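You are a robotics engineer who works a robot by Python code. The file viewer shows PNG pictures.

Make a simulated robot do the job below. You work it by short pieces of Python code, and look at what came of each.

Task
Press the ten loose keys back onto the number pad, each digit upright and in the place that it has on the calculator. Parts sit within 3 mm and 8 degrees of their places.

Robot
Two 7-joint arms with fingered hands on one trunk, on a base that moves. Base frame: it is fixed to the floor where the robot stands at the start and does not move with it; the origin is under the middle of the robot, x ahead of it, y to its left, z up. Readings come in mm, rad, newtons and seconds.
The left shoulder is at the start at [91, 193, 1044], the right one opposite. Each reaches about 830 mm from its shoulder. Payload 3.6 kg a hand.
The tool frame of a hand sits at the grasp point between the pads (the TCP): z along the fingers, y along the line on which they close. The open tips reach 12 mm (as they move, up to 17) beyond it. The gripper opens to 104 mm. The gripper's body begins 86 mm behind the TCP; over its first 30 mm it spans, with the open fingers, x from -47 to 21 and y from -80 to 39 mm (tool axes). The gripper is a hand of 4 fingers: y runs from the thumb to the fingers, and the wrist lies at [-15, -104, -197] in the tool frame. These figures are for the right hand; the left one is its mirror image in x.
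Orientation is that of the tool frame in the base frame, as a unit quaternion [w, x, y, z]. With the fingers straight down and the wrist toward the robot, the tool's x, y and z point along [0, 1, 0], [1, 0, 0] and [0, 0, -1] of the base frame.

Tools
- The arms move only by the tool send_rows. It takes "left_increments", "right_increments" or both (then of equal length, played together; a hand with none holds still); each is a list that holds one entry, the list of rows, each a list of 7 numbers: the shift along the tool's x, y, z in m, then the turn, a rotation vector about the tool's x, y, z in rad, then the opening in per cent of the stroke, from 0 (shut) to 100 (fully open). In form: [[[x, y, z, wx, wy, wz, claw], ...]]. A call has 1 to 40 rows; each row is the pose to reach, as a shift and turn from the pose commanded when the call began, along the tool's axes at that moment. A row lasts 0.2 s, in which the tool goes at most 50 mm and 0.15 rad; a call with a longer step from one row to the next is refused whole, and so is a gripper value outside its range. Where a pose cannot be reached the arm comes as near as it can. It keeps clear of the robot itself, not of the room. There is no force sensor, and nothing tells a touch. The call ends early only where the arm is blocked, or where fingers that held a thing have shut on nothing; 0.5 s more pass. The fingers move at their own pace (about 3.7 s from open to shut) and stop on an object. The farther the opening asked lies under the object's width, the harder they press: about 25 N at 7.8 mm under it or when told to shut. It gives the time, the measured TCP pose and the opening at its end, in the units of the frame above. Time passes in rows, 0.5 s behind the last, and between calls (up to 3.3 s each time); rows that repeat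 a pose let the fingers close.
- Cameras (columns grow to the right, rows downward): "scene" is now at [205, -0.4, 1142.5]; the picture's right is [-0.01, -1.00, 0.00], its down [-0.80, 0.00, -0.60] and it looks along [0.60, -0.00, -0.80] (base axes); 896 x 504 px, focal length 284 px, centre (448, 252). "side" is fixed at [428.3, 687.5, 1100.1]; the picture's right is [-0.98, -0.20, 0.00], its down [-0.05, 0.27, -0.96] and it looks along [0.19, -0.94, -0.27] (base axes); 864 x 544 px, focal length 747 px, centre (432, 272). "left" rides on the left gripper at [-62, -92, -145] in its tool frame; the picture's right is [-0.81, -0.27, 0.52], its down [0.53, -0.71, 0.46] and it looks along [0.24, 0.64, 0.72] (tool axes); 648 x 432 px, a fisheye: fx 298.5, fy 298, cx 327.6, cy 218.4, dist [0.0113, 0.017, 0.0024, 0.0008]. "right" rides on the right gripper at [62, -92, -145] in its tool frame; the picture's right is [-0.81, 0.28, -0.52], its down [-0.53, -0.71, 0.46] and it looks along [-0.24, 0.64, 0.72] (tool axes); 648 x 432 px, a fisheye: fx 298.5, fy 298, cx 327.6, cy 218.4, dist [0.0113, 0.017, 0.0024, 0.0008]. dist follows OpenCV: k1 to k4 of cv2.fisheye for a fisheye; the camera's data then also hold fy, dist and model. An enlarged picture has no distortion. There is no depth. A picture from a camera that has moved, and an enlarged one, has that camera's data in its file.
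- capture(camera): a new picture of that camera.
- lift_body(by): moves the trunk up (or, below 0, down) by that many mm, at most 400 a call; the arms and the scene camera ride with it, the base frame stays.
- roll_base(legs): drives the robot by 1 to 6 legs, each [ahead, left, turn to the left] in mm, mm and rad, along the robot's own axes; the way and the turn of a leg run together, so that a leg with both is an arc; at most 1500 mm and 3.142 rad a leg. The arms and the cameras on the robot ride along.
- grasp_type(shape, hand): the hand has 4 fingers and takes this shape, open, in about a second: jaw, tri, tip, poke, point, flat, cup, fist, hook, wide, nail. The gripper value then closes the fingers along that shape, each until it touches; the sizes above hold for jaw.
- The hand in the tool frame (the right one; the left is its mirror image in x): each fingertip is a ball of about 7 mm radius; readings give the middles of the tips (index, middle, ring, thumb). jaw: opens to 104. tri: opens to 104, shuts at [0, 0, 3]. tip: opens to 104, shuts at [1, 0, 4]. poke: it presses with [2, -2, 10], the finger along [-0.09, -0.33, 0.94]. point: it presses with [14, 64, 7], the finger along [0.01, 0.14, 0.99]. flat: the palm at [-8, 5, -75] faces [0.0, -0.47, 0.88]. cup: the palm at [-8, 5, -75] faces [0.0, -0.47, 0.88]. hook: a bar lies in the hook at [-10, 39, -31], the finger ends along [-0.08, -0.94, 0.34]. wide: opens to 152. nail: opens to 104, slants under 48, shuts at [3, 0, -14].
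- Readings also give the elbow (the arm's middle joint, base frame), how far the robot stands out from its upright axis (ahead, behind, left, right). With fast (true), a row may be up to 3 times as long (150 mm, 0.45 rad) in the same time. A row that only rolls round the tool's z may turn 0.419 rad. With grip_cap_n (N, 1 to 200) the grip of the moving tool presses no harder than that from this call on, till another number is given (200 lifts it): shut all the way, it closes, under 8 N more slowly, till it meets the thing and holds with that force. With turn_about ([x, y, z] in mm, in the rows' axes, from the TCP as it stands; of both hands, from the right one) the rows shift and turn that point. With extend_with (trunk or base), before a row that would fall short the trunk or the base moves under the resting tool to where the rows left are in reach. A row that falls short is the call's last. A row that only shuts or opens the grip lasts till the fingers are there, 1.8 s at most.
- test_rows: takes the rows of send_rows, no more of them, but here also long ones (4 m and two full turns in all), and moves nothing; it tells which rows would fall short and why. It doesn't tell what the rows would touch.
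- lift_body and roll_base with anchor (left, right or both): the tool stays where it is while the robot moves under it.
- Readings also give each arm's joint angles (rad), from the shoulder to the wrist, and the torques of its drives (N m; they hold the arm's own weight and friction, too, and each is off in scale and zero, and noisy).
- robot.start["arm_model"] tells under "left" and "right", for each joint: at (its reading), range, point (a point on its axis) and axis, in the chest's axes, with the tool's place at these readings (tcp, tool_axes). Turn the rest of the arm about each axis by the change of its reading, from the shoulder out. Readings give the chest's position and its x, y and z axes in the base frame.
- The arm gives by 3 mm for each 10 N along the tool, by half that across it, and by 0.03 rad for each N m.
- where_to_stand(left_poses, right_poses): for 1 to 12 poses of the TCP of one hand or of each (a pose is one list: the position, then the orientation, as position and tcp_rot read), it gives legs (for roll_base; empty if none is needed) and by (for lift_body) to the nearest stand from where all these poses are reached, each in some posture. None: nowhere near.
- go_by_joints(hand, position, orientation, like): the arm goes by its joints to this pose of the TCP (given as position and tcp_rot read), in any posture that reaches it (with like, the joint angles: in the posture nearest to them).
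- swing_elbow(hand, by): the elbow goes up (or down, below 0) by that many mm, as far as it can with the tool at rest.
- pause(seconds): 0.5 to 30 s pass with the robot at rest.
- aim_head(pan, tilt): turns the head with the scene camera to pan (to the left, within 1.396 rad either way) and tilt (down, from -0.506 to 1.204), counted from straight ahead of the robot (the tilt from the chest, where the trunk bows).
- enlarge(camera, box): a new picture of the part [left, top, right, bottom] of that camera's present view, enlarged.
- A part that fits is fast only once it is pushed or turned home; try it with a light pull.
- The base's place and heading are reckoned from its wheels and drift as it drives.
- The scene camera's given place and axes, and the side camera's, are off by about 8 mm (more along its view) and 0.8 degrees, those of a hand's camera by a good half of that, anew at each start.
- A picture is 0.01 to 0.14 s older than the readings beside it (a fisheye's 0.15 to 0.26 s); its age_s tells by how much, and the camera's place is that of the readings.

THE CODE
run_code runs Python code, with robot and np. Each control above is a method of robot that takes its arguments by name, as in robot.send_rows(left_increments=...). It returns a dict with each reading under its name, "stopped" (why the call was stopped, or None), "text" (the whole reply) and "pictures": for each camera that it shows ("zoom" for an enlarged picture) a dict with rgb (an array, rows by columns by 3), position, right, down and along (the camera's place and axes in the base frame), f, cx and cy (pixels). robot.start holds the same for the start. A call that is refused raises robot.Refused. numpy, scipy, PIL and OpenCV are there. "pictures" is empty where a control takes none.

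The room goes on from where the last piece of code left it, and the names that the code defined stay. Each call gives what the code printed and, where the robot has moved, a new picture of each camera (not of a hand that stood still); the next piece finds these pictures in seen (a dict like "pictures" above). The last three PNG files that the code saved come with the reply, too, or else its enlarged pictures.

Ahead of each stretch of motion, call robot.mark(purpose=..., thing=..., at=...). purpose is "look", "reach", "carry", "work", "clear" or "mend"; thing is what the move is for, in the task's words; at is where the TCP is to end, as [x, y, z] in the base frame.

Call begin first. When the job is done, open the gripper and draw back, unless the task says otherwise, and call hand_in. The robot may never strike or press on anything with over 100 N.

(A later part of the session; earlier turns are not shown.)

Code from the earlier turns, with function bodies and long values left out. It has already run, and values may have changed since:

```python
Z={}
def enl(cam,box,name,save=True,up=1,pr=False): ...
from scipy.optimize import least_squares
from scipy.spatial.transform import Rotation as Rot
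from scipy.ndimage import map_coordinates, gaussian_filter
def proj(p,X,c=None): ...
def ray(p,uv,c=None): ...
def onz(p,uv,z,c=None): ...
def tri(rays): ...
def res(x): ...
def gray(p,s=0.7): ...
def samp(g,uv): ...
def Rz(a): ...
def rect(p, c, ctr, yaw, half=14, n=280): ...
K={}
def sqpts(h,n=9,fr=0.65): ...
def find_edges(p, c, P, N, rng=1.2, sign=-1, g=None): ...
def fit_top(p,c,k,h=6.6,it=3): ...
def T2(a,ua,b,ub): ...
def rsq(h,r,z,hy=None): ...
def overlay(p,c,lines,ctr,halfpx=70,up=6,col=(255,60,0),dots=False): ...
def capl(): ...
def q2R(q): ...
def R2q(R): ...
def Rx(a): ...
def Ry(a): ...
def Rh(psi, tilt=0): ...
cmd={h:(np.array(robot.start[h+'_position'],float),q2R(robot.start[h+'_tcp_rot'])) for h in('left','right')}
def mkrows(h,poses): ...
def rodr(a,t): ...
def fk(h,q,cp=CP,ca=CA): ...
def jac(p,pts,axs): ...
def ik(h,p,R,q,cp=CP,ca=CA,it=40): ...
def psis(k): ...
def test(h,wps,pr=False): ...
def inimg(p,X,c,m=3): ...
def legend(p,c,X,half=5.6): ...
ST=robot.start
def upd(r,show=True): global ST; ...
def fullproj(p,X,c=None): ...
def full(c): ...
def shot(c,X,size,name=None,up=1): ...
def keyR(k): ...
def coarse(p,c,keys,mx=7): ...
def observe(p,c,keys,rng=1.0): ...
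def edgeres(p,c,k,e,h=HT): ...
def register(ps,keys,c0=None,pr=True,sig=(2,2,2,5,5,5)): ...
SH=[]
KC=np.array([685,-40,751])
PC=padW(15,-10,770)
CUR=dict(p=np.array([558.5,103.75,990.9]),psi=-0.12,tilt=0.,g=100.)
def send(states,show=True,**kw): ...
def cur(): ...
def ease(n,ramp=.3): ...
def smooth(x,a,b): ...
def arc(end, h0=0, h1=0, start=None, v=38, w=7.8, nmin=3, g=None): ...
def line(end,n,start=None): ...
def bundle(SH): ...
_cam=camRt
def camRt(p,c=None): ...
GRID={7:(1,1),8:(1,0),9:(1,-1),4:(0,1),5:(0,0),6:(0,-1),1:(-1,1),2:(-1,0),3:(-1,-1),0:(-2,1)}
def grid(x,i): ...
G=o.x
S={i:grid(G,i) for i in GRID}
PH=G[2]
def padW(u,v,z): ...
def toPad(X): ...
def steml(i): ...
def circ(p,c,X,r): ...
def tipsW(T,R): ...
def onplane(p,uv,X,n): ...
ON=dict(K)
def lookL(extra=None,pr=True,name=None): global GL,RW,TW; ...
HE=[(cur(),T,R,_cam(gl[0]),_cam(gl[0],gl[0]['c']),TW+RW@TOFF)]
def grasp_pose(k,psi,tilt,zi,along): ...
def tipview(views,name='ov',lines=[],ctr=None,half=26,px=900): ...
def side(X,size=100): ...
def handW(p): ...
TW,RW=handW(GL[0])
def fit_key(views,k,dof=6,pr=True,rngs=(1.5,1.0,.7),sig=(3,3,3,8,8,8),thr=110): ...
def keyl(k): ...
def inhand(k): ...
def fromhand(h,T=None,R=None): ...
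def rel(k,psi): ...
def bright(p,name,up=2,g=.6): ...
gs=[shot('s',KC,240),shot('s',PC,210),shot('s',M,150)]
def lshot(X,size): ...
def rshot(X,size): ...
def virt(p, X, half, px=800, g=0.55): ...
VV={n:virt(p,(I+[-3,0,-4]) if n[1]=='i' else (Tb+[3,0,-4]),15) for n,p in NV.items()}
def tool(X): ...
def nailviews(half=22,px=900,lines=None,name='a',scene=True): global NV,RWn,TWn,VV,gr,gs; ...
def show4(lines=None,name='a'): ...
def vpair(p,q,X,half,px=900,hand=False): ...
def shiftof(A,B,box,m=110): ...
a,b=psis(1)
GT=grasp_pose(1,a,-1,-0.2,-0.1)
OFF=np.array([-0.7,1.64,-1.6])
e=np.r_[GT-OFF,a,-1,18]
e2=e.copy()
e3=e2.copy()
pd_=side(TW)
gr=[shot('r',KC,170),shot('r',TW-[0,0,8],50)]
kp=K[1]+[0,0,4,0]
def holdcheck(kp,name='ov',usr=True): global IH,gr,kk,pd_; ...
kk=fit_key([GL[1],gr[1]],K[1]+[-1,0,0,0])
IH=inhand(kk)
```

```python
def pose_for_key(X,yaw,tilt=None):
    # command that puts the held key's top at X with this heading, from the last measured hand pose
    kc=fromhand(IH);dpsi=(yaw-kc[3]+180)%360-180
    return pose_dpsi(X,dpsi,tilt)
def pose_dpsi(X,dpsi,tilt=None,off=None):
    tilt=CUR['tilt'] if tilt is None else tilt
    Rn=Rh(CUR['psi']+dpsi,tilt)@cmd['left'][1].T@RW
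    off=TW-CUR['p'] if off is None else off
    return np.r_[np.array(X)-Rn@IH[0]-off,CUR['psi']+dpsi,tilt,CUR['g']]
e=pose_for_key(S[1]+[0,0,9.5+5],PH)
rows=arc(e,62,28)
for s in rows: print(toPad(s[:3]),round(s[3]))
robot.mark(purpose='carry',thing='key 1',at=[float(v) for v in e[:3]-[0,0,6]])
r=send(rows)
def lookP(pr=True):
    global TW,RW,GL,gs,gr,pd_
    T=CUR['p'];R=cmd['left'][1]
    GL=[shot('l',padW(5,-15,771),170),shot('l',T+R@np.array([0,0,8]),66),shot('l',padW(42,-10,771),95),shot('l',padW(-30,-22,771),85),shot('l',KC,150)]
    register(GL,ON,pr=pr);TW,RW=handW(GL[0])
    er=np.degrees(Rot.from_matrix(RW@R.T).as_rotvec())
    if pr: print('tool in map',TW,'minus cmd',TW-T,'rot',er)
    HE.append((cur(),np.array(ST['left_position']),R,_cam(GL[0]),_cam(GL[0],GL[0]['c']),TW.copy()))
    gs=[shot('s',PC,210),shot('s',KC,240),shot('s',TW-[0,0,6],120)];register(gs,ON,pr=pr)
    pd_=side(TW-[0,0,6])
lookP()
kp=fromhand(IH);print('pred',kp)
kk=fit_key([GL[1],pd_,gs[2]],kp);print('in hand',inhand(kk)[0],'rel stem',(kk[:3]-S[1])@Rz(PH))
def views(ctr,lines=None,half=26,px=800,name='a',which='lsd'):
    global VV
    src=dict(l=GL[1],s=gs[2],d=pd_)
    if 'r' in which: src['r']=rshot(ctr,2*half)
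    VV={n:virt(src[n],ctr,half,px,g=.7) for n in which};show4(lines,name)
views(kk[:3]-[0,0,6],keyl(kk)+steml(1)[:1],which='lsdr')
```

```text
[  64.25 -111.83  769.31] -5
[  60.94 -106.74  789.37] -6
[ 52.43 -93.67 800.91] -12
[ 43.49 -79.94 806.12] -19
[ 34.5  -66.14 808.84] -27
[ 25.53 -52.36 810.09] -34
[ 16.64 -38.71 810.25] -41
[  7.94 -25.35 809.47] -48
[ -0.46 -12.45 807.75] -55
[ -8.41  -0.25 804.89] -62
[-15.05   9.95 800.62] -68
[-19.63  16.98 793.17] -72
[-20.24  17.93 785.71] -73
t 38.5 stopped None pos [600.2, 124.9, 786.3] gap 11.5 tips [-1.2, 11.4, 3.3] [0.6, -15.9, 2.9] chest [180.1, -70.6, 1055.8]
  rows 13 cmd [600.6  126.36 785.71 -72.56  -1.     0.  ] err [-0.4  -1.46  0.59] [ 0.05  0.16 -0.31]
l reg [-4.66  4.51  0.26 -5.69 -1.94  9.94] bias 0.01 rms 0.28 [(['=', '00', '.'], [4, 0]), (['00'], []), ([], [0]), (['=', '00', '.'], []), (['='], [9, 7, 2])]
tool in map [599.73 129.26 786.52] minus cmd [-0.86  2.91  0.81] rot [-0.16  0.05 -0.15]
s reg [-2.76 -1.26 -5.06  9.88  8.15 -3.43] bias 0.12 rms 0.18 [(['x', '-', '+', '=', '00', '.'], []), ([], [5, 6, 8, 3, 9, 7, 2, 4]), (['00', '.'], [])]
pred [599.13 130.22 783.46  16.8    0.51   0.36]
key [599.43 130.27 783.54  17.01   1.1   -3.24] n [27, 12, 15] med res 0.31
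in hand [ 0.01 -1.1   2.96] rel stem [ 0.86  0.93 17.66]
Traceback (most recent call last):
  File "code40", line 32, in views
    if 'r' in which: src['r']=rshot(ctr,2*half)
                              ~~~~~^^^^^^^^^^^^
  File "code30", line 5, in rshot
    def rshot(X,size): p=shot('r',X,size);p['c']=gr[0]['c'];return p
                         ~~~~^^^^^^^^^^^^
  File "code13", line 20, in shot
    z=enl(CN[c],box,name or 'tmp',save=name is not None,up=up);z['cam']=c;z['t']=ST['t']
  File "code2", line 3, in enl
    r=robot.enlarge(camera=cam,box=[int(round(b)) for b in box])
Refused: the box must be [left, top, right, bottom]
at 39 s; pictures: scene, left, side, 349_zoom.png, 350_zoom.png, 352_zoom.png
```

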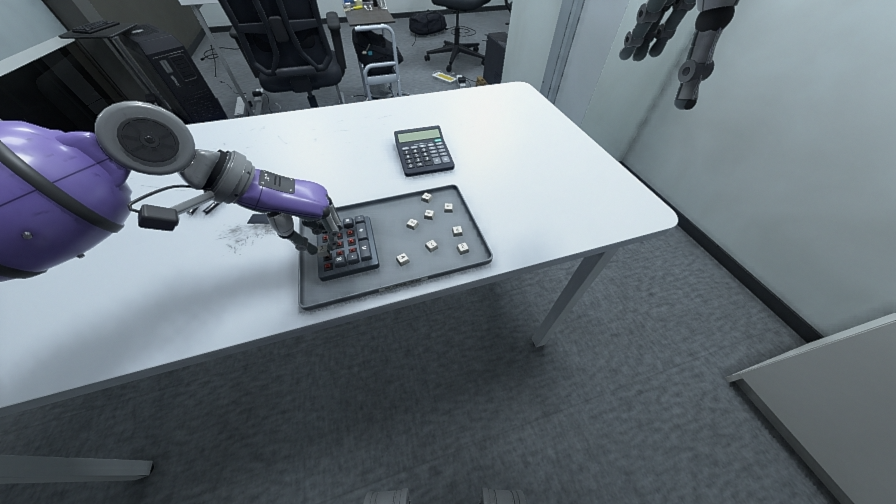

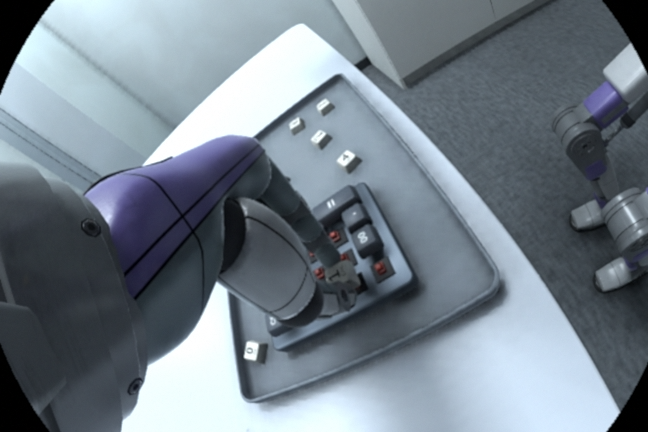

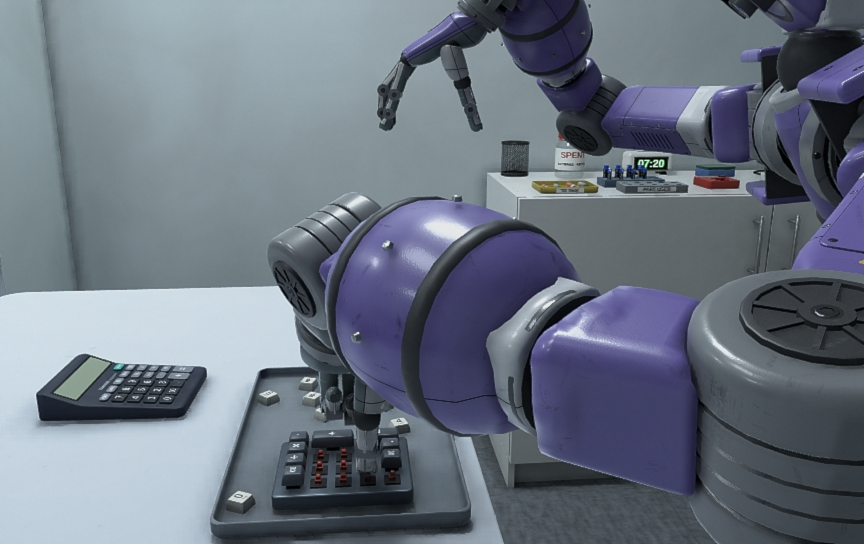

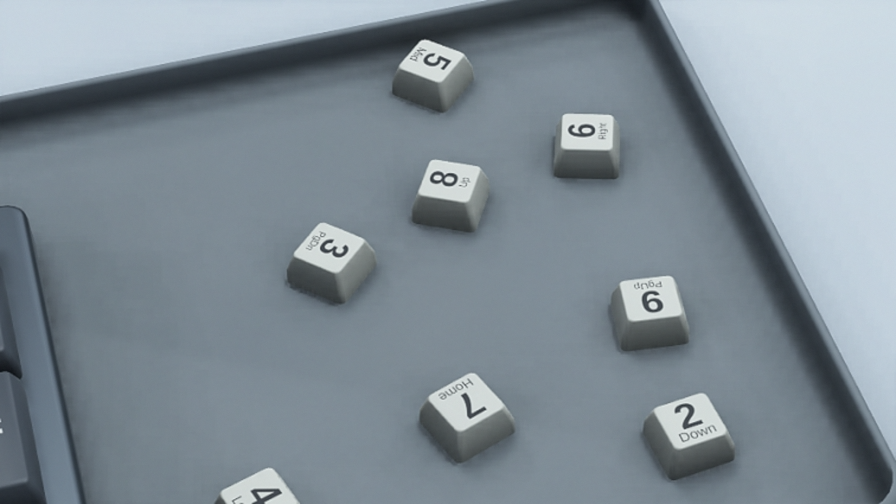

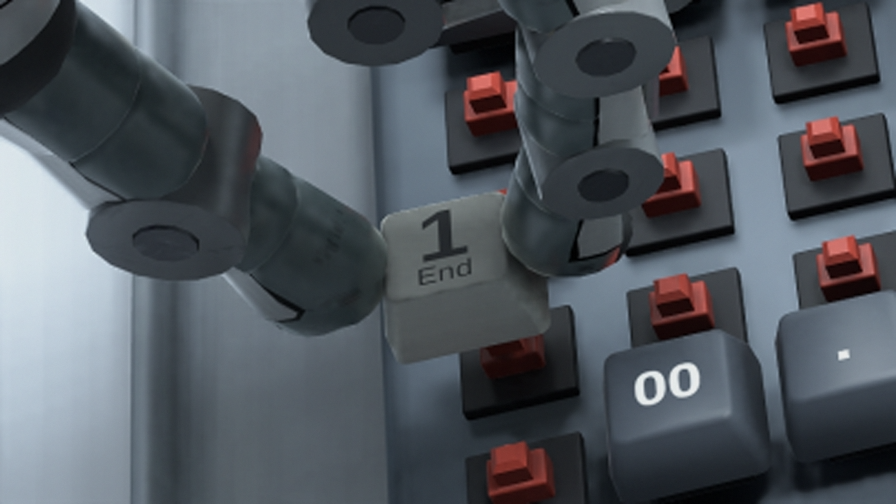

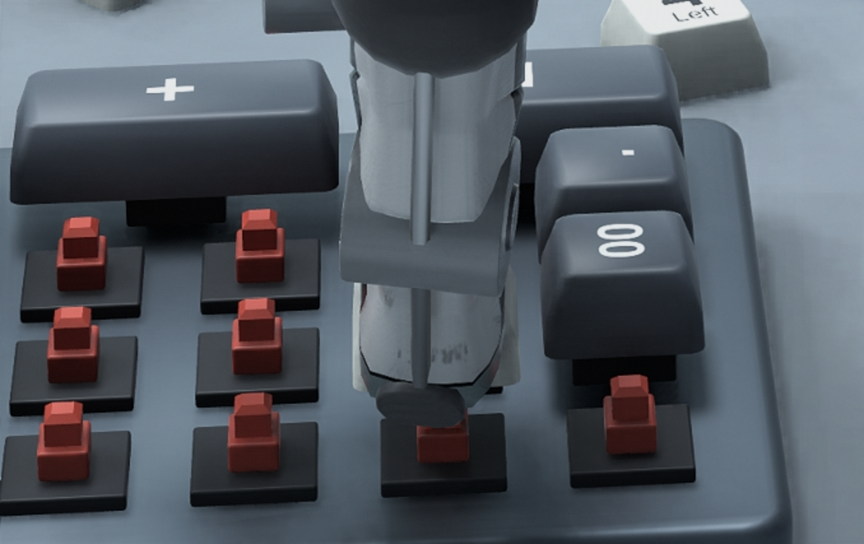

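```python
from scipy.spatial import ConvexHull
CAP=np.array([7.3,9.0,5.8,9.1,9.5]) # half top, half at kink, depth of kink, half bottom, height
def ringpts(c): return np.vstack([rsq(c[0],1.3,0)[:-1],rsq(c[1],1.4,-c[2])[:-1],rsq(c[3],1.4,-c[4])[:-1]])
def fingers(T,R,gi=14,gt=-15):
    L=[((0,gi,4),(0,gi+8,-10),7.8,9.5),((0,gi+8,-10),(0,gi+20,-32),10,10),((0,gt,3),(0,gt-10,-14),8.6,10),((0,gt-10,-14),(0,gt-18,-45),12.5,12.5),((0,gt-18,-45),(5,gt-22,-90),13,20),((9,45,-28),(9,10,-30),11,11),((25,45,-32),(25,5,-34),11,11)]
    C=[];Rr=[]
    for a,b,r0,r1 in L:
        for s in np.linspace(0,1,7): C.append(T+R@(np.array(a)*(1-s)+np.array(b)*s));Rr.append(r0+(r1-r0)*s)
    return np.array(C),np.array(Rr)
def hidden(t,P,occ):
    if occ is None: return np.zeros(len(P),bool)
    C,Rr=occ;d=P-t;L=np.linalg.norm(d,axis=1);d=d/L[:,None]
    s=np.minimum(d@(C-t).T,L[:,None]);Q=t+s[...,None]*d[:,None]
    return (np.linalg.norm(Q-C,axis=2)<Rr).any(1)
GREY=[(2,1,1),(2,0,1),(2,-1,1),(2,-2,1),(.5,-2,2),(-1.5,-2,2),(-2,0,1),(-2,-1,1)]
DONE=[]
def behind_keys(t,P):
    d=t-P;d/=np.linalg.norm(d,axis=1)[:,None];Q=P[:,None]+np.arange(0,25,.7)[None,:,None]*d[:,None]
    uv=(Q-S[5])@Rz(PH);z=Q[...,2];h=np.interp(771.8-z,[0,5.8],[7.6,9.4]);out=np.zeros(len(P),bool)
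    for u,v,n in GREY+[GRID[i]+(1,) for i in DONE]:
        out|=((np.abs(uv[...,0]-u*G[3])<h+(n-1)*G[3]/2)&(np.abs(uv[...,1]-v*G[3])<h)&(z<772.2)&(z>762)).any(1)
    return out
def cap_edges(p,k,rng,occ,cap=None):
    cap=CAP if cap is None else cap
    R=keyR(k);V=ringpts(cap)@R.T+k[:3];uv=proj(p,V,p['c']);Rc,t=camRt(p,p['c']);sc=p['f']/((k[:3]-t)@Rc[:,2])
    hv=ConvexHull(uv).vertices;segs=[(i,j,0) for i,j in zip(hv,np.roll(hv,-1)) if i>=24 or j>=24]+[(i,(i+1)%24,1) for i in(5,11,17,23)]
    A=[];
    for i,j,top in segs:
        L=np.linalg.norm(uv[i]-uv[j])/sc
        if L<1.5: continue
        n=int(L/.9)
        for s in np.linspace(.5/L,1-.5/L,n): A.append((i,j,s,top))
    A=np.array(A);i=A[:,0].astype(int);j=A[:,1].astype(int);s=A[:,2:3]
    P=V[i]*(1-s)+V[j]*s;q=proj(p,P,p['c']);d=uv[j]-uv[i];d/=np.linalg.norm(d,axis=1)[:,None];N=np.stack([d[:,1],-d[:,0]],1)
    c=np.where(A[:,3:4]>0,uv[:24].mean(0),uv.mean(0));N*=np.sign(((q-c)*N).sum(1))[:,None]
    if 'w' not in p:
        f=p['rgb'].astype(float);p['w']=gaussian_filter(np.log(f.mean(2)+12)*100+ 250*(f[...,0]-f[...,2])/(f.mean(2)+25),.7);p['lg']=gaussian_filter(np.log(f.mean(2)+12)*100,.7)
    x=np.arange(-int(rng*sc*4+4),int(rng*sc*4+4)+1)/4.;pts=q[:,None]+x[None,:,None]*N[:,None]
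    Dg=-np.gradient(gaussian_filter(samp(gray(p),pts),(0,2),mode='nearest'),axis=1)*4
    lev=samp(gray(p),pts).mean(1)+12
    Dg=np.where(A[:,3:4]>0,Dg,np.abs(Dg))
    m=np.argmax(Dg*np.exp(-(x/x[-1])**2*.5),1);mx=Dg[np.arange(len(m)),m]
    w=np.maximum(0,Dg-.6*mx[:,None])*(np.abs(x[None]-x[m][:,None])<2);off=(w*x).sum(1)/(w.sum(1)+1e-9)
    H,Wd=p['rgb'].shape[:2]
    ok=(mx/lev>.025)&(m>0)&(m<len(x)-1)&~hidden(t,P,occ)&~behind_keys(t,P)&(q[:,0]>3)&(q[:,0]<Wd-3)&(q[:,1]>3)&(q[:,1]<H-3)
    return i[ok],j[ok],s[ok],(q+off[:,None]*N)[ok],N[ok],np.clip(mx/lev/.08,.4,1)[ok]
def cap_res(p,k,e,cap=None):
    i,j,s,q,N,w=e;V=ringpts(CAP if cap is None else cap)@keyR(k).T+k[:3] if cap is not None else RP@keyR(k).T+k[:3]
    return ((q-proj(p,V[i]*(1-s)+V[j]*s,p['c']))*N).sum(1)
# cap sizes from keys that lie free
src=[(p,i) for p in (Z['d_keys'],Z['s_keys'],SH[4][0],SH[5][0],SH[8][3]) for i in(2,3,5,6,7,8,9)]
for it in range(2):
    E=[cap_edges(p,K[i],.6,None) for p,i in src]
    o=least_squares(lambda c:np.concatenate([cap_res(p,K[i],e,c)*e[5] for (p,i),e in zip(src,E) if len(e[0])]),CAP,loss='cauchy',f_scale=.4);CAP=o.x
print('cap',CAP,np.median(np.abs(o.fun)));RP=ringpts(CAP)
def fit_cap(views,k,occ=None,rngs=(1.3,.8,.5),sig=(2,2,2,3,2,2),pr=True):
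    k=np.r_[k,0,0][:6].astype(float);k0=k.copy()
    for rng in rngs:
        E=[cap_edges(p,k,rng,occ) for p in views]
        def r(x):
            o=np.concatenate([cap_res(p,x,e)*e[5]/.5 for p,e in zip(views,E) if len(e[0])]+[[0]]);f=2 if rng>1 else 1
            return np.r_[(x-k0)/np.array(sig),np.sign(o)*f*np.sqrt(np.log1p((o/f)**2))]
        o=least_squares(r,k);k=o.x
    if pr: print('cap',k,'n',[len(e[0]) for e in E],'res %.2f'%(np.median(np.abs(o.fun[6:]))*.5))
    return k
def keyl(k): return [L@keyR(k).T+k[:3] for L in [rsq(CAP[0],1.3,0),rsq(CAP[3],1.4,-CAP[4])]]
Tn=TW+[0,0,-2.5];kp=fromhand(IH,Tn,RW)
kk=fit_cap([pd_,gs[2]],kp,fingers(Tn,RW));print('rel stem',(kk[:3]-S[1])@Rz(PH))
kh=fit_cap([GL[1]],fromhand(IH),fingers(TW,RW),sig=(.5,.5,.2,3,2,2));print('in hand',inhand(kh)[0],IH[0])
views(kk[:3]-[0,0,6],keyl(kk)+steml(1)[:1],which='sd',px=900,half=20)
```

```text
cap [7.3  8.97 5.71 9.24 9.5 ] 0.20060796127144057
cap [599.27 130.62 781.22  16.45  -0.31   0.59] n [15, 65] res 0.34
rel stem [ 0.81  1.31 15.34]
cap [599.39 130.54 783.46  16.91  -1.03   1.38] n [43] res 0.15
in hand [ 0.06 -1.38  3.04] [-0.28 -1.15  3.04]
at 39 s; pictures: a.png
```

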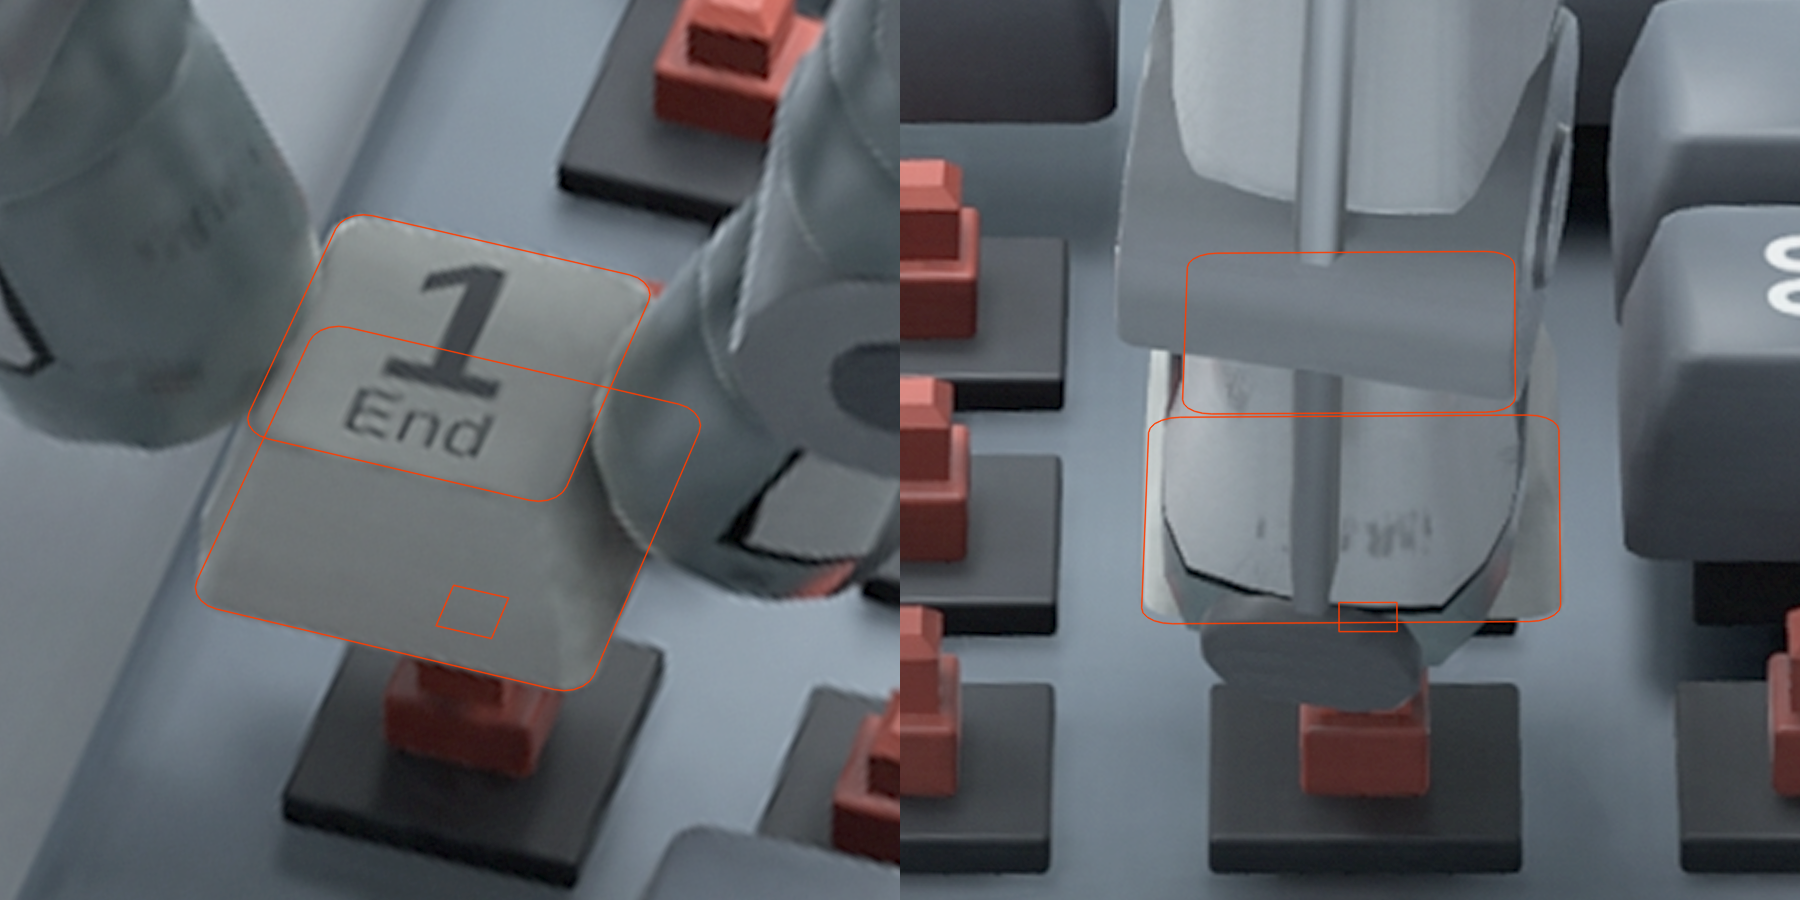

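```python
def bottom(k): return k[:3]+keyR(k)@np.array([0,0,-9.5])
def relstem(k,i): return (bottom(k)-S[i])@Rz(PH)
def nudge(d,dpsi=0,dtilt=0,fr=(.65,.95,1.),**kw):
    a=cur();D=np.r_[d,dpsi,dtilt,0]
    if dpsi or dtilt: D[:3]-=(Rh(a[3]+dpsi,a[4]+dtilt)-Rh(a[3],a[4]))@(IH[0]+IH[1]@np.array([0,0,-9.5]))
    return send([a+D*f for f in fr],**kw)
def measure(i,show=True,pr=False):
    global kk,IH,kh,ks
    lookP(pr);occ=fingers(TW,RW);kp=fromhand(IH)
    kh=fit_cap([GL[1]],kp,occ,sig=(.5,.5,.2,3,2,2),pr=False)
    ks=fit_cap([pd_,gs[2]],kh,occ,pr=False,sig=(1,1,1,2,1,1))
    kk=fit_cap([GL[1],pd_,gs[2]],(kh+ks)/2,occ,rngs=(.8,.5))
    print('tool-cmd',TW-CUR['p'],'in hand',inhand(kh)[0])
    for n,k in(('hand',kh),('fixed',ks),('all',kk)): print(' ',n,'bottom rel stem',relstem(k,i),'yaw %.1f'%(k[3]-PH),'tilt',k[4:])
    if show: views(kk[:3]-[0,0,6],keyl(kk),which='lsd',px=700,half=22)
r=nudge(Rz(PH)@(np.array([0,0,1.0])-relstem(kk,1)),PH-16.7)
measure(1)
```

```text
t 39.2 stopped None pos [600.5, 123.7, 780.9] gap 11.5 tips [-1.2, 11.4, 3.3] [0.6, -15.9, 2.9] chest [180.0, -70.5, 1055.8]
  rows 3 cmd [600.31 124.92 780.87 -72.27  -1.     0.  ] err [ 0.19 -1.22  0.03] [ 0.05  0.16 -0.48]
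cap [599.72 129.61 776.69  16.55  -1.78   1.99] n [46, 16, 53] res 0.59
tool-cmd [-0.53  3.61 -0.63] in hand [ 0.08 -1.29  3.08]
  hand bottom rel stem [0.48 0.31 1.76] yaw -0.1 tilt [-0.98  1.41]
  fixed bottom rel stem [0.48 0.25 0.61] yaw -1.0 tilt [-0.99  0.69]
  all bottom rel stem [0.54 0.03 1.32] yaw -0.4 tilt [-1.78  1.99]
at 39 s; pictures: scene, left, side
```

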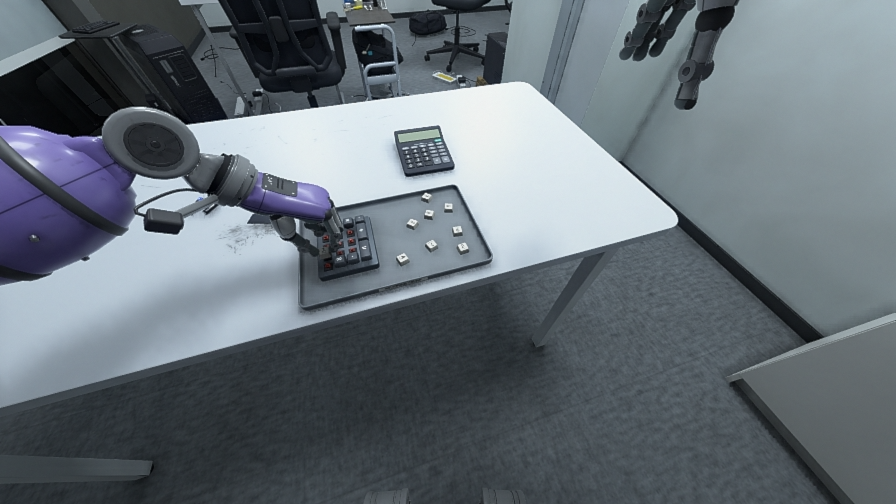

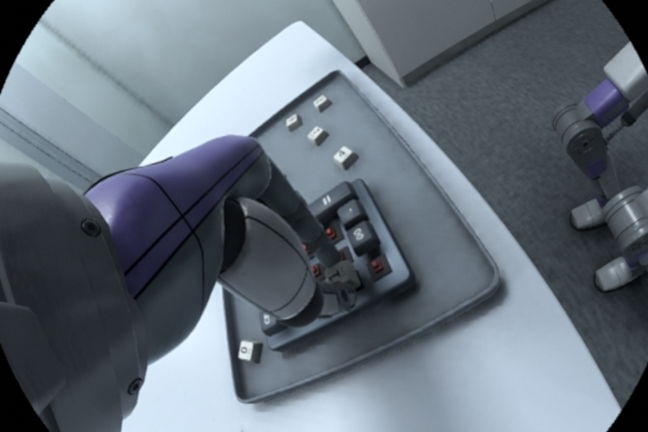

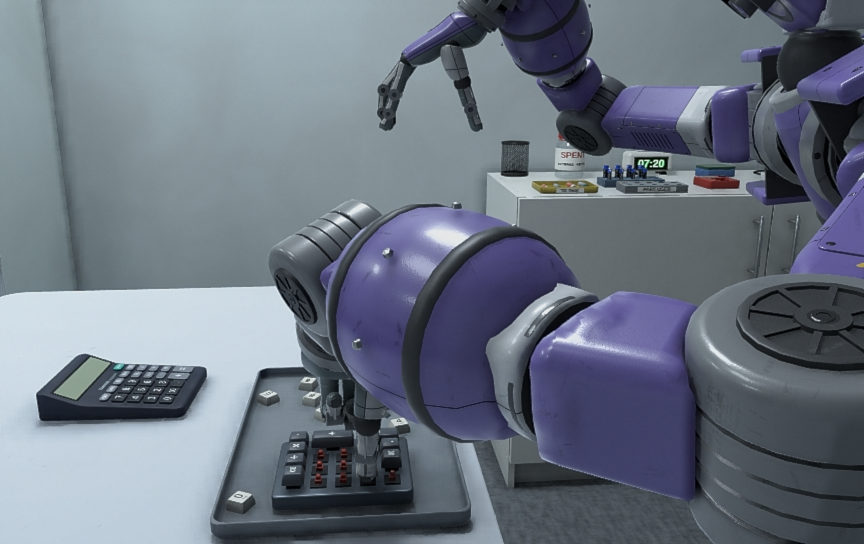

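```python
def measure(i,show=True,pr=False):
    global kk,IH,kh,ks
    lookP(pr);occ=fingers(TW,RW);kp=fromhand(IH)
    kh=fit_cap([GL[1]],kp,occ,sig=(.5,.5,.2,3,2,2),pr=False)
    ks=fit_cap([pd_,gs[2]],kh,occ,sig=(1,1,1,2,1,1));kk=ks
    print('tool-cmd',TW-CUR['p'],'in hand',inhand(kh)[0])
    for n,k in(('hand',kh),('fixed',ks)): print(' ',n,'bottom rel stem',relstem(k,i),'yaw %.1f'%(k[3]-PH),'tilt',k[4:])
    if show: views(kk[:3]-[0,0,6],keyl(kk),which='lsd',px=660,half=22)
def down(lat,dz,n=3,**kw):
    a=cur();L=Rz(PH)@np.r_[lat,0]
    return send([a+np.r_[L[:2],-dz*f,0,0,0] for f in ease(n,.5)],**kw)
r=down(-relstem(ks,1)[:2],2.2)
measure(1)
```

```text
t 40.3 stopped None pos [599.7, 123.6, 778.7] gap 11.3 tips [-1.2, 11.4, 3.3] [0.6, -15.9, 2.9] chest [180.1, -70.5, 1055.8]
  rows 3 cmd [599.92 124.54 778.67 -72.27  -1.     0.  ] err [-0.22 -0.94  0.03] [ 0.05  0.16 -0.48]
cap [598.72 128.8  773.72  16.26  -0.26  -0.35] n [13, 67] res 0.29
tool-cmd [-1.14  2.81 -1.69] in hand [ 0.36 -1.38  3.07]
  hand bottom rel stem [-0.27 -0.46 -1.49] yaw -0.6 tilt [-0.67 -0.2 ]
  fixed bottom rel stem [-0.2  -0.32 -1.66] yaw -0.7 tilt [-0.26 -0.35]
at 40 s; pictures: scene, side, a.png
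```

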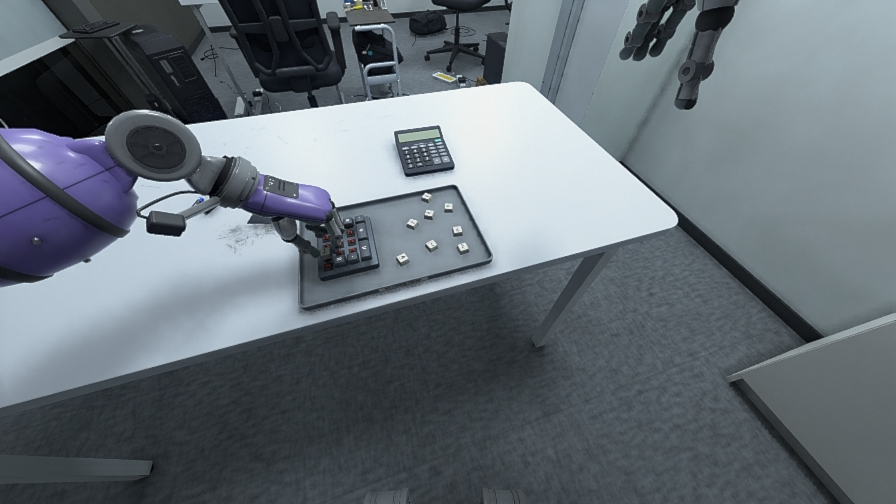

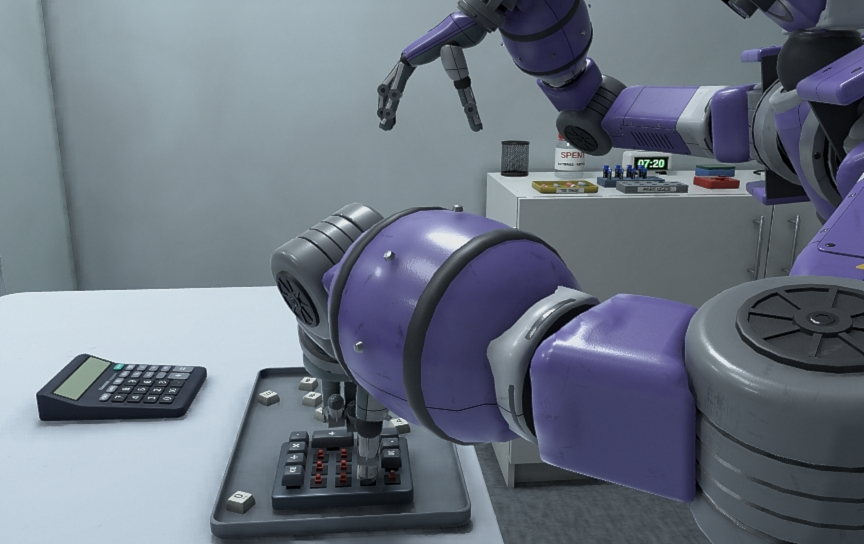

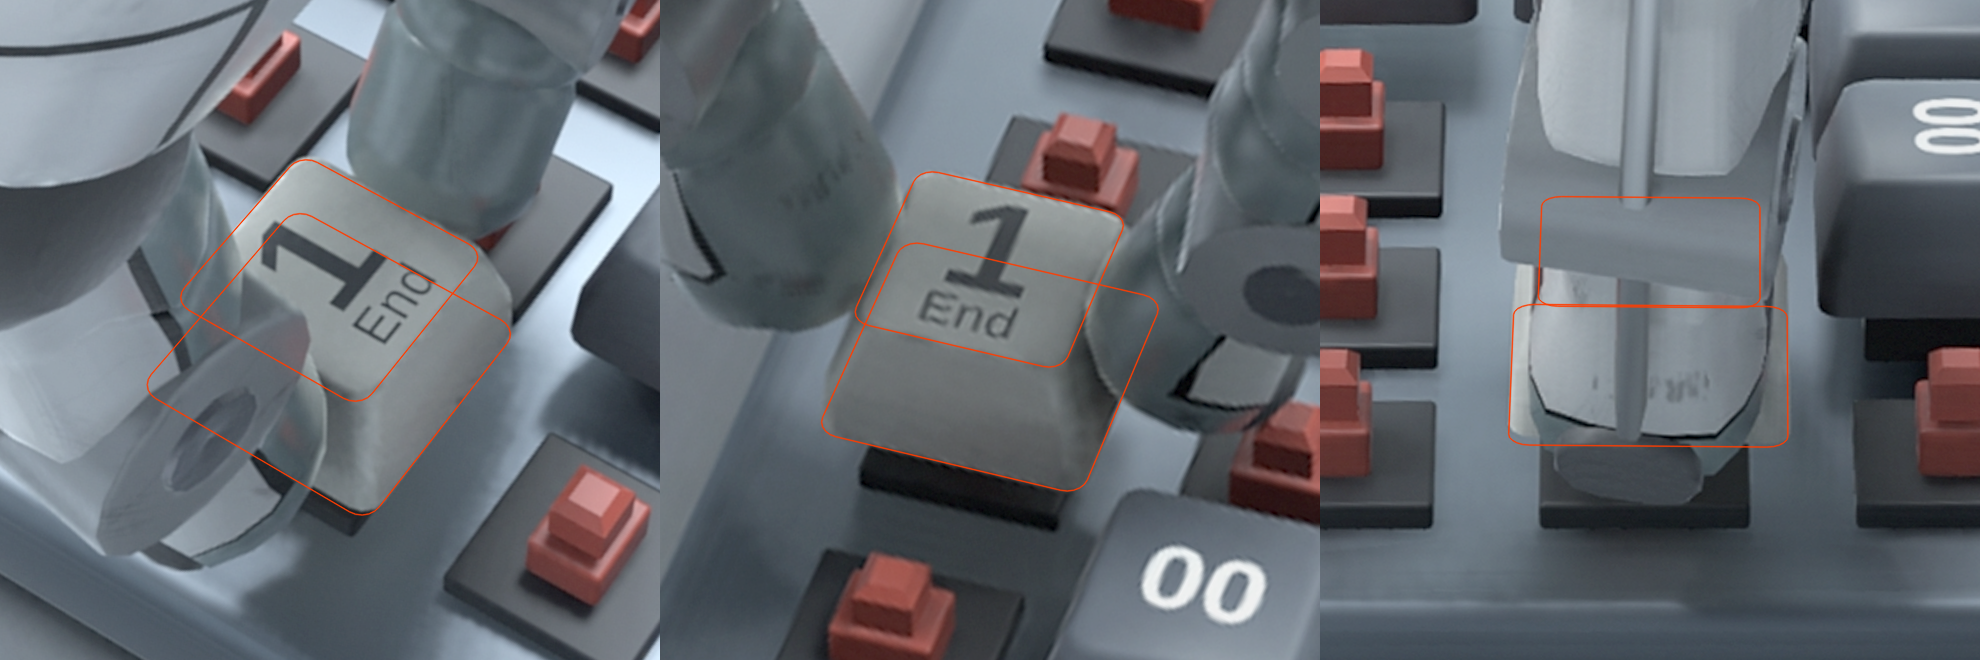

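```python
GO=17.5;PT=8
def press_pose(i,psi,z,off):
    # command that puts the index finger's lowest point on the key's middle at height z
    R=Rh(psi,PT);c=np.r_[S[i][:2],z+7.7]-Rz(psi)@np.array([.5,0,0])
    return np.r_[c-R@np.array([.2,16.3,3.9])-off,psi,PT,GO]
def release_rows(i,off):
    s=cur();s[5]=GO;s1=s.copy();s1[2]+=7
    return [s,s1]+arc(press_pose(i,s[3],778.5,off),8,3,start=s1,v=10,w=5)
OFFP=TW-CUR['p']+[0,0,-.15]
robot.mark(purpose='work',thing='key 1',at=[float(v) for v in press_pose(1,CUR['psi'],771,OFFP)[:3]])
r=send(release_rows(1,OFFP))
def seated(i,k0=None,show=True,gi=16.3,gt=-16.5,name='a'):
    global kk
    lookP(False);occ=fingers(TW,RW,gi,gt);best=None
    for z in([9,7.5,5.8] if k0 is None else [None]):
        k=np.r_[S[i]+[0,0,z],PH,0,0] if k0 is None else k0
        k=fit_cap([GL[1],pd_,gs[2]],k,occ,pr=False,sig=(1,1,2,3,4,4))
        sc=sum((np.abs(cap_res(p,k,e))<.6).sum() for p in(GL[1],pd_,gs[2]) for e in [cap_edges(p,k,.6,occ)] if len(e[0]))
        if best is None or sc>best[0]: best=(sc,k)
    kk=best[1];print('key',i,'score',best[0],'bottom rel stem',relstem(kk,i),'top z %.2f'%kk[2],'yaw %.1f'%(kk[3]-PH),'tilt',kk[4:],'tool-cmd',TW-CUR['p'])
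    if show: views(kk[:3]-[0,0,2],keyl(kk),which='lsd',px=660,half=26,name=name)
seated(1)
```

```text
t 42.8 stopped None pos [593.9, 142.4, 794.6] gap 15.9 tips [0.2, 16.6, 4.2] [0.1, -16.7, 3.2] chest [180.0, -70.6, 1055.8]
  rows 8 cmd [594.92 141.59 794.17 -72.27   8.    17.5 ] err [-1.02  0.81  0.43] [ 0.13 -0.07  0.02]
key 1 score 107 bottom rel stem [ 0.25 -0.04 -2.71] top z 772.67 yaw 0.2 tilt [0.32 0.69] tool-cmd [-0.75  2.71 -0.29]
at 43 s; pictures: scene, left, side, a.png
```

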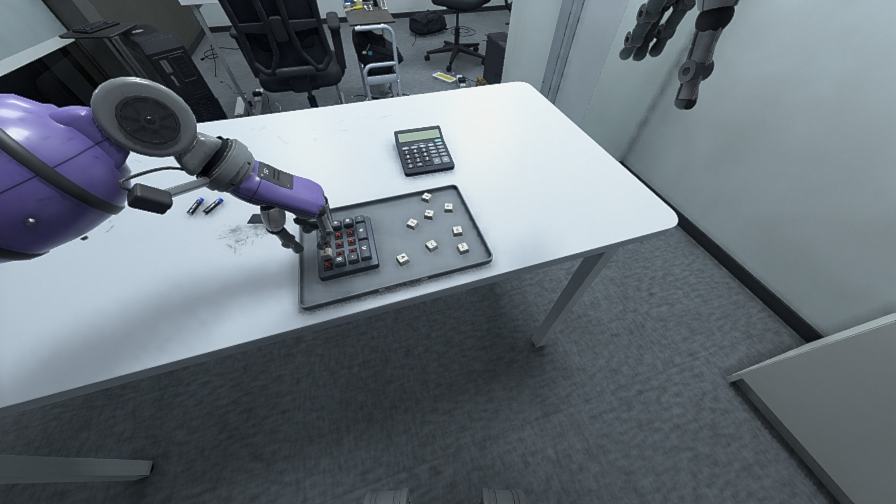

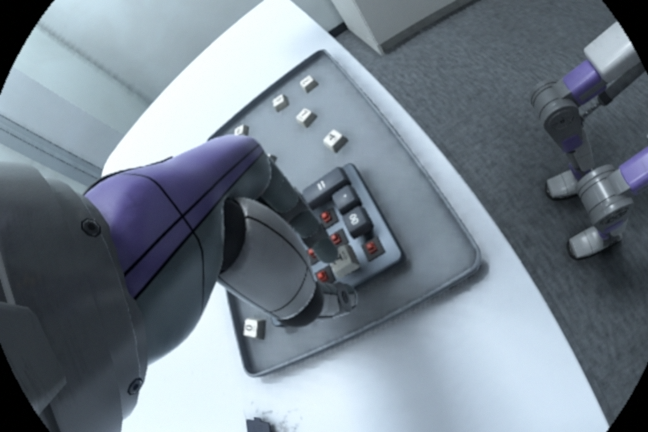

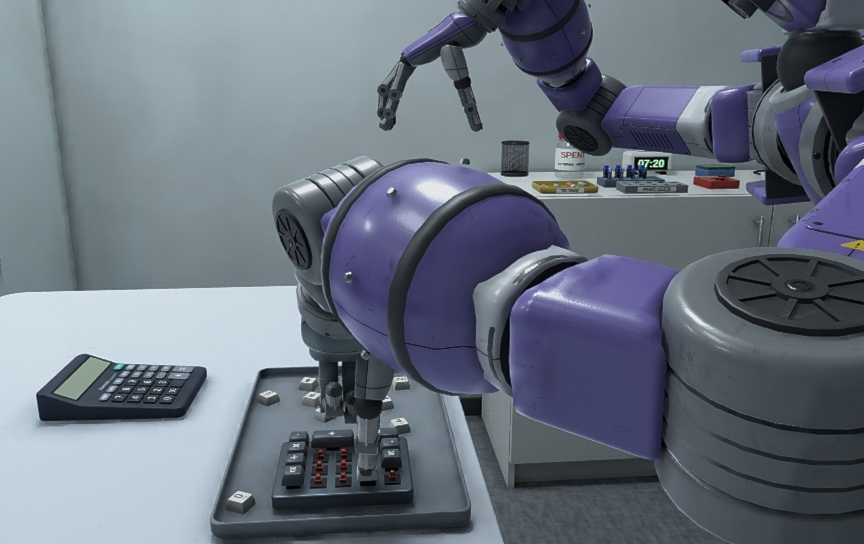

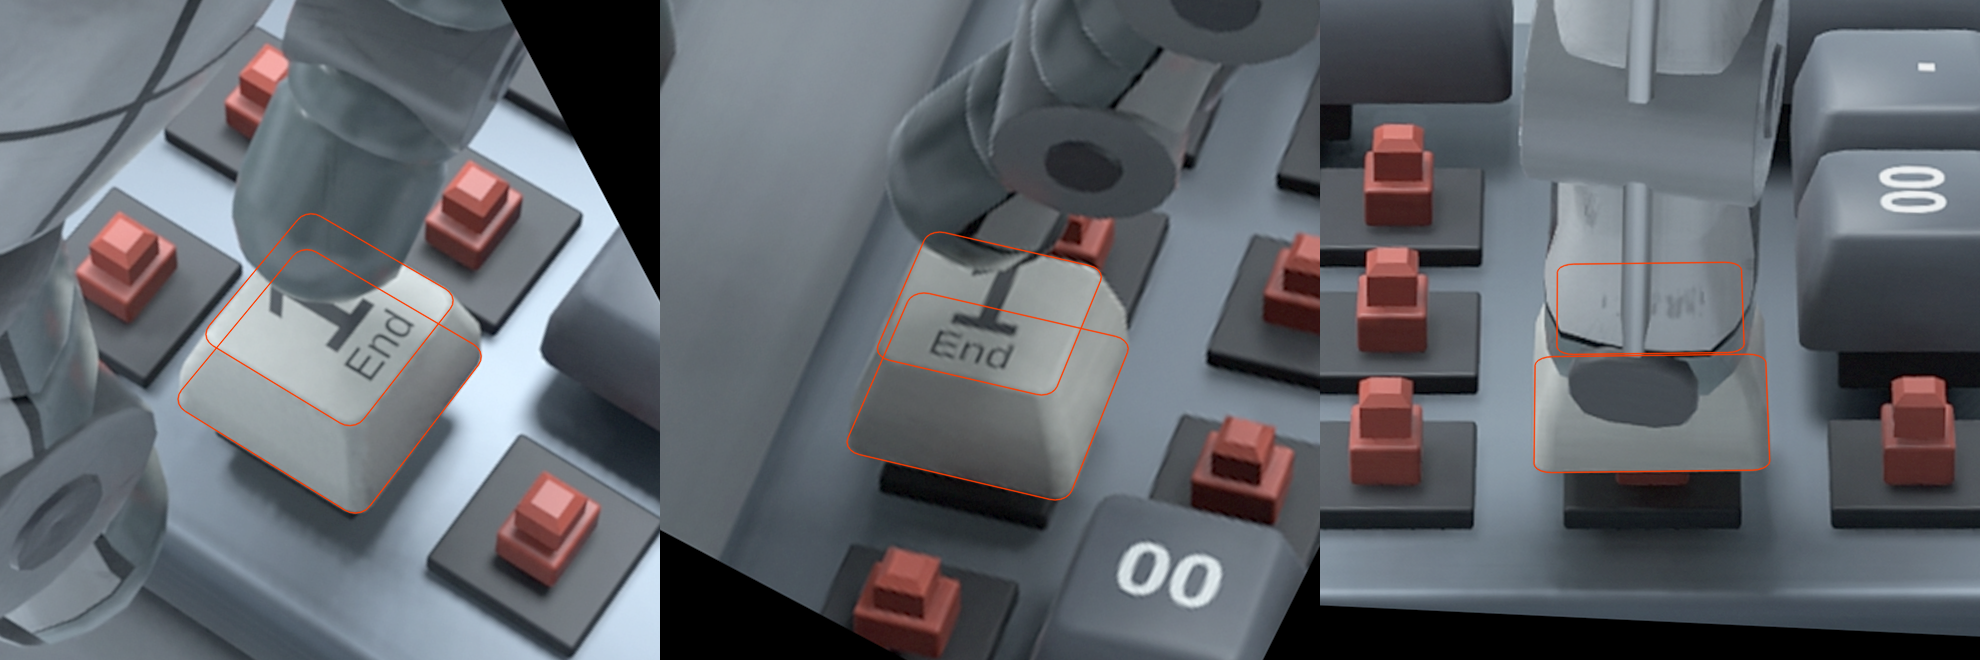

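```python
def force(st0,st1):
    q=np.array(st1['left_joint angles']);p,R,pts,axs=fk('left',q,np.array(st1['chest position']),np.array(st1['chest axes']).T)
    J=np.cross(axs,p-pts)/1000;dt=np.array(st1['left_joint torques'])-np.array(st0['left_joint torques']);w=np.array([1,1,1,1,5,5,5])
    return -np.linalg.lstsq(J*w[:,None],dt*w,rcond=None)[0],dt
st0=dict(ST)
e=press_pose(1,CUR['psi'],766,OFFP)
r=send(line(e,4)+[e]);print('force',force(st0,ST))
def seated(i,zs=(9,7.5,5.8),show=True,gi=16.3,gt=-16.5,name='a',usel=True):
    global kk
    lookP(False);occ=fingers(TW,RW,gi,gt);best=None;vs=[pd_,gs[2]]+([GL[1]] if usel else [])
    for z in zs:
        k=fit_cap(vs,np.r_[S[i]+[0,0,z],PH,0,0],occ,pr=False,sig=(1,1,2,3,4,4))
        sc=sum((np.abs(cap_res(p,k,e))<.6).sum() for p in vs for e in [cap_edges(p,k,.6,occ)] if len(e[0]))
        if best is None or sc>best[0]: best=(sc,k)
    kk=best[1];print('key',i,'score',best[0],'bottom rel stem',relstem(kk,i),'top z %.2f'%kk[2],'yaw %.1f'%(kk[3]-PH),'tilt',kk[4:],'tool-cmd',TW-CUR['p'])
    if show: views(kk[:3]-[0,0,2],keyl(kk),which='lsd',px=660,half=26,name=name)
seated(1,(6.8,5.6,4,2.4))
```

```text
t 44.2 stopped None pos [594.5, 139.9, 784.7] gap 17.7 tips [0.4, 14.8, 4.4] [0.1, -16.7, 3.2] chest [179.9, -70.6, 1055.8]
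  rows 5 cmd [594.92 141.59 781.67 -72.27   8.    17.5 ] err [-0.42 -1.69  3.03] [-0.04 -0.44 -0.  ]
force (array([2.28, 0.17, 5.32]), array([-3.27,  0.84, -2.19,  0.59,  0.12, -0.6 , -0.04]))
key 1 score 76 bottom rel stem [ 0.16  0.01 -5.99] top z 769.39 yaw 0.3 tilt [ 0.12 -0.04] tool-cmd [-0.33  2.74  1.34]
at 44 s; pictures: scene, left, side, a.png
```

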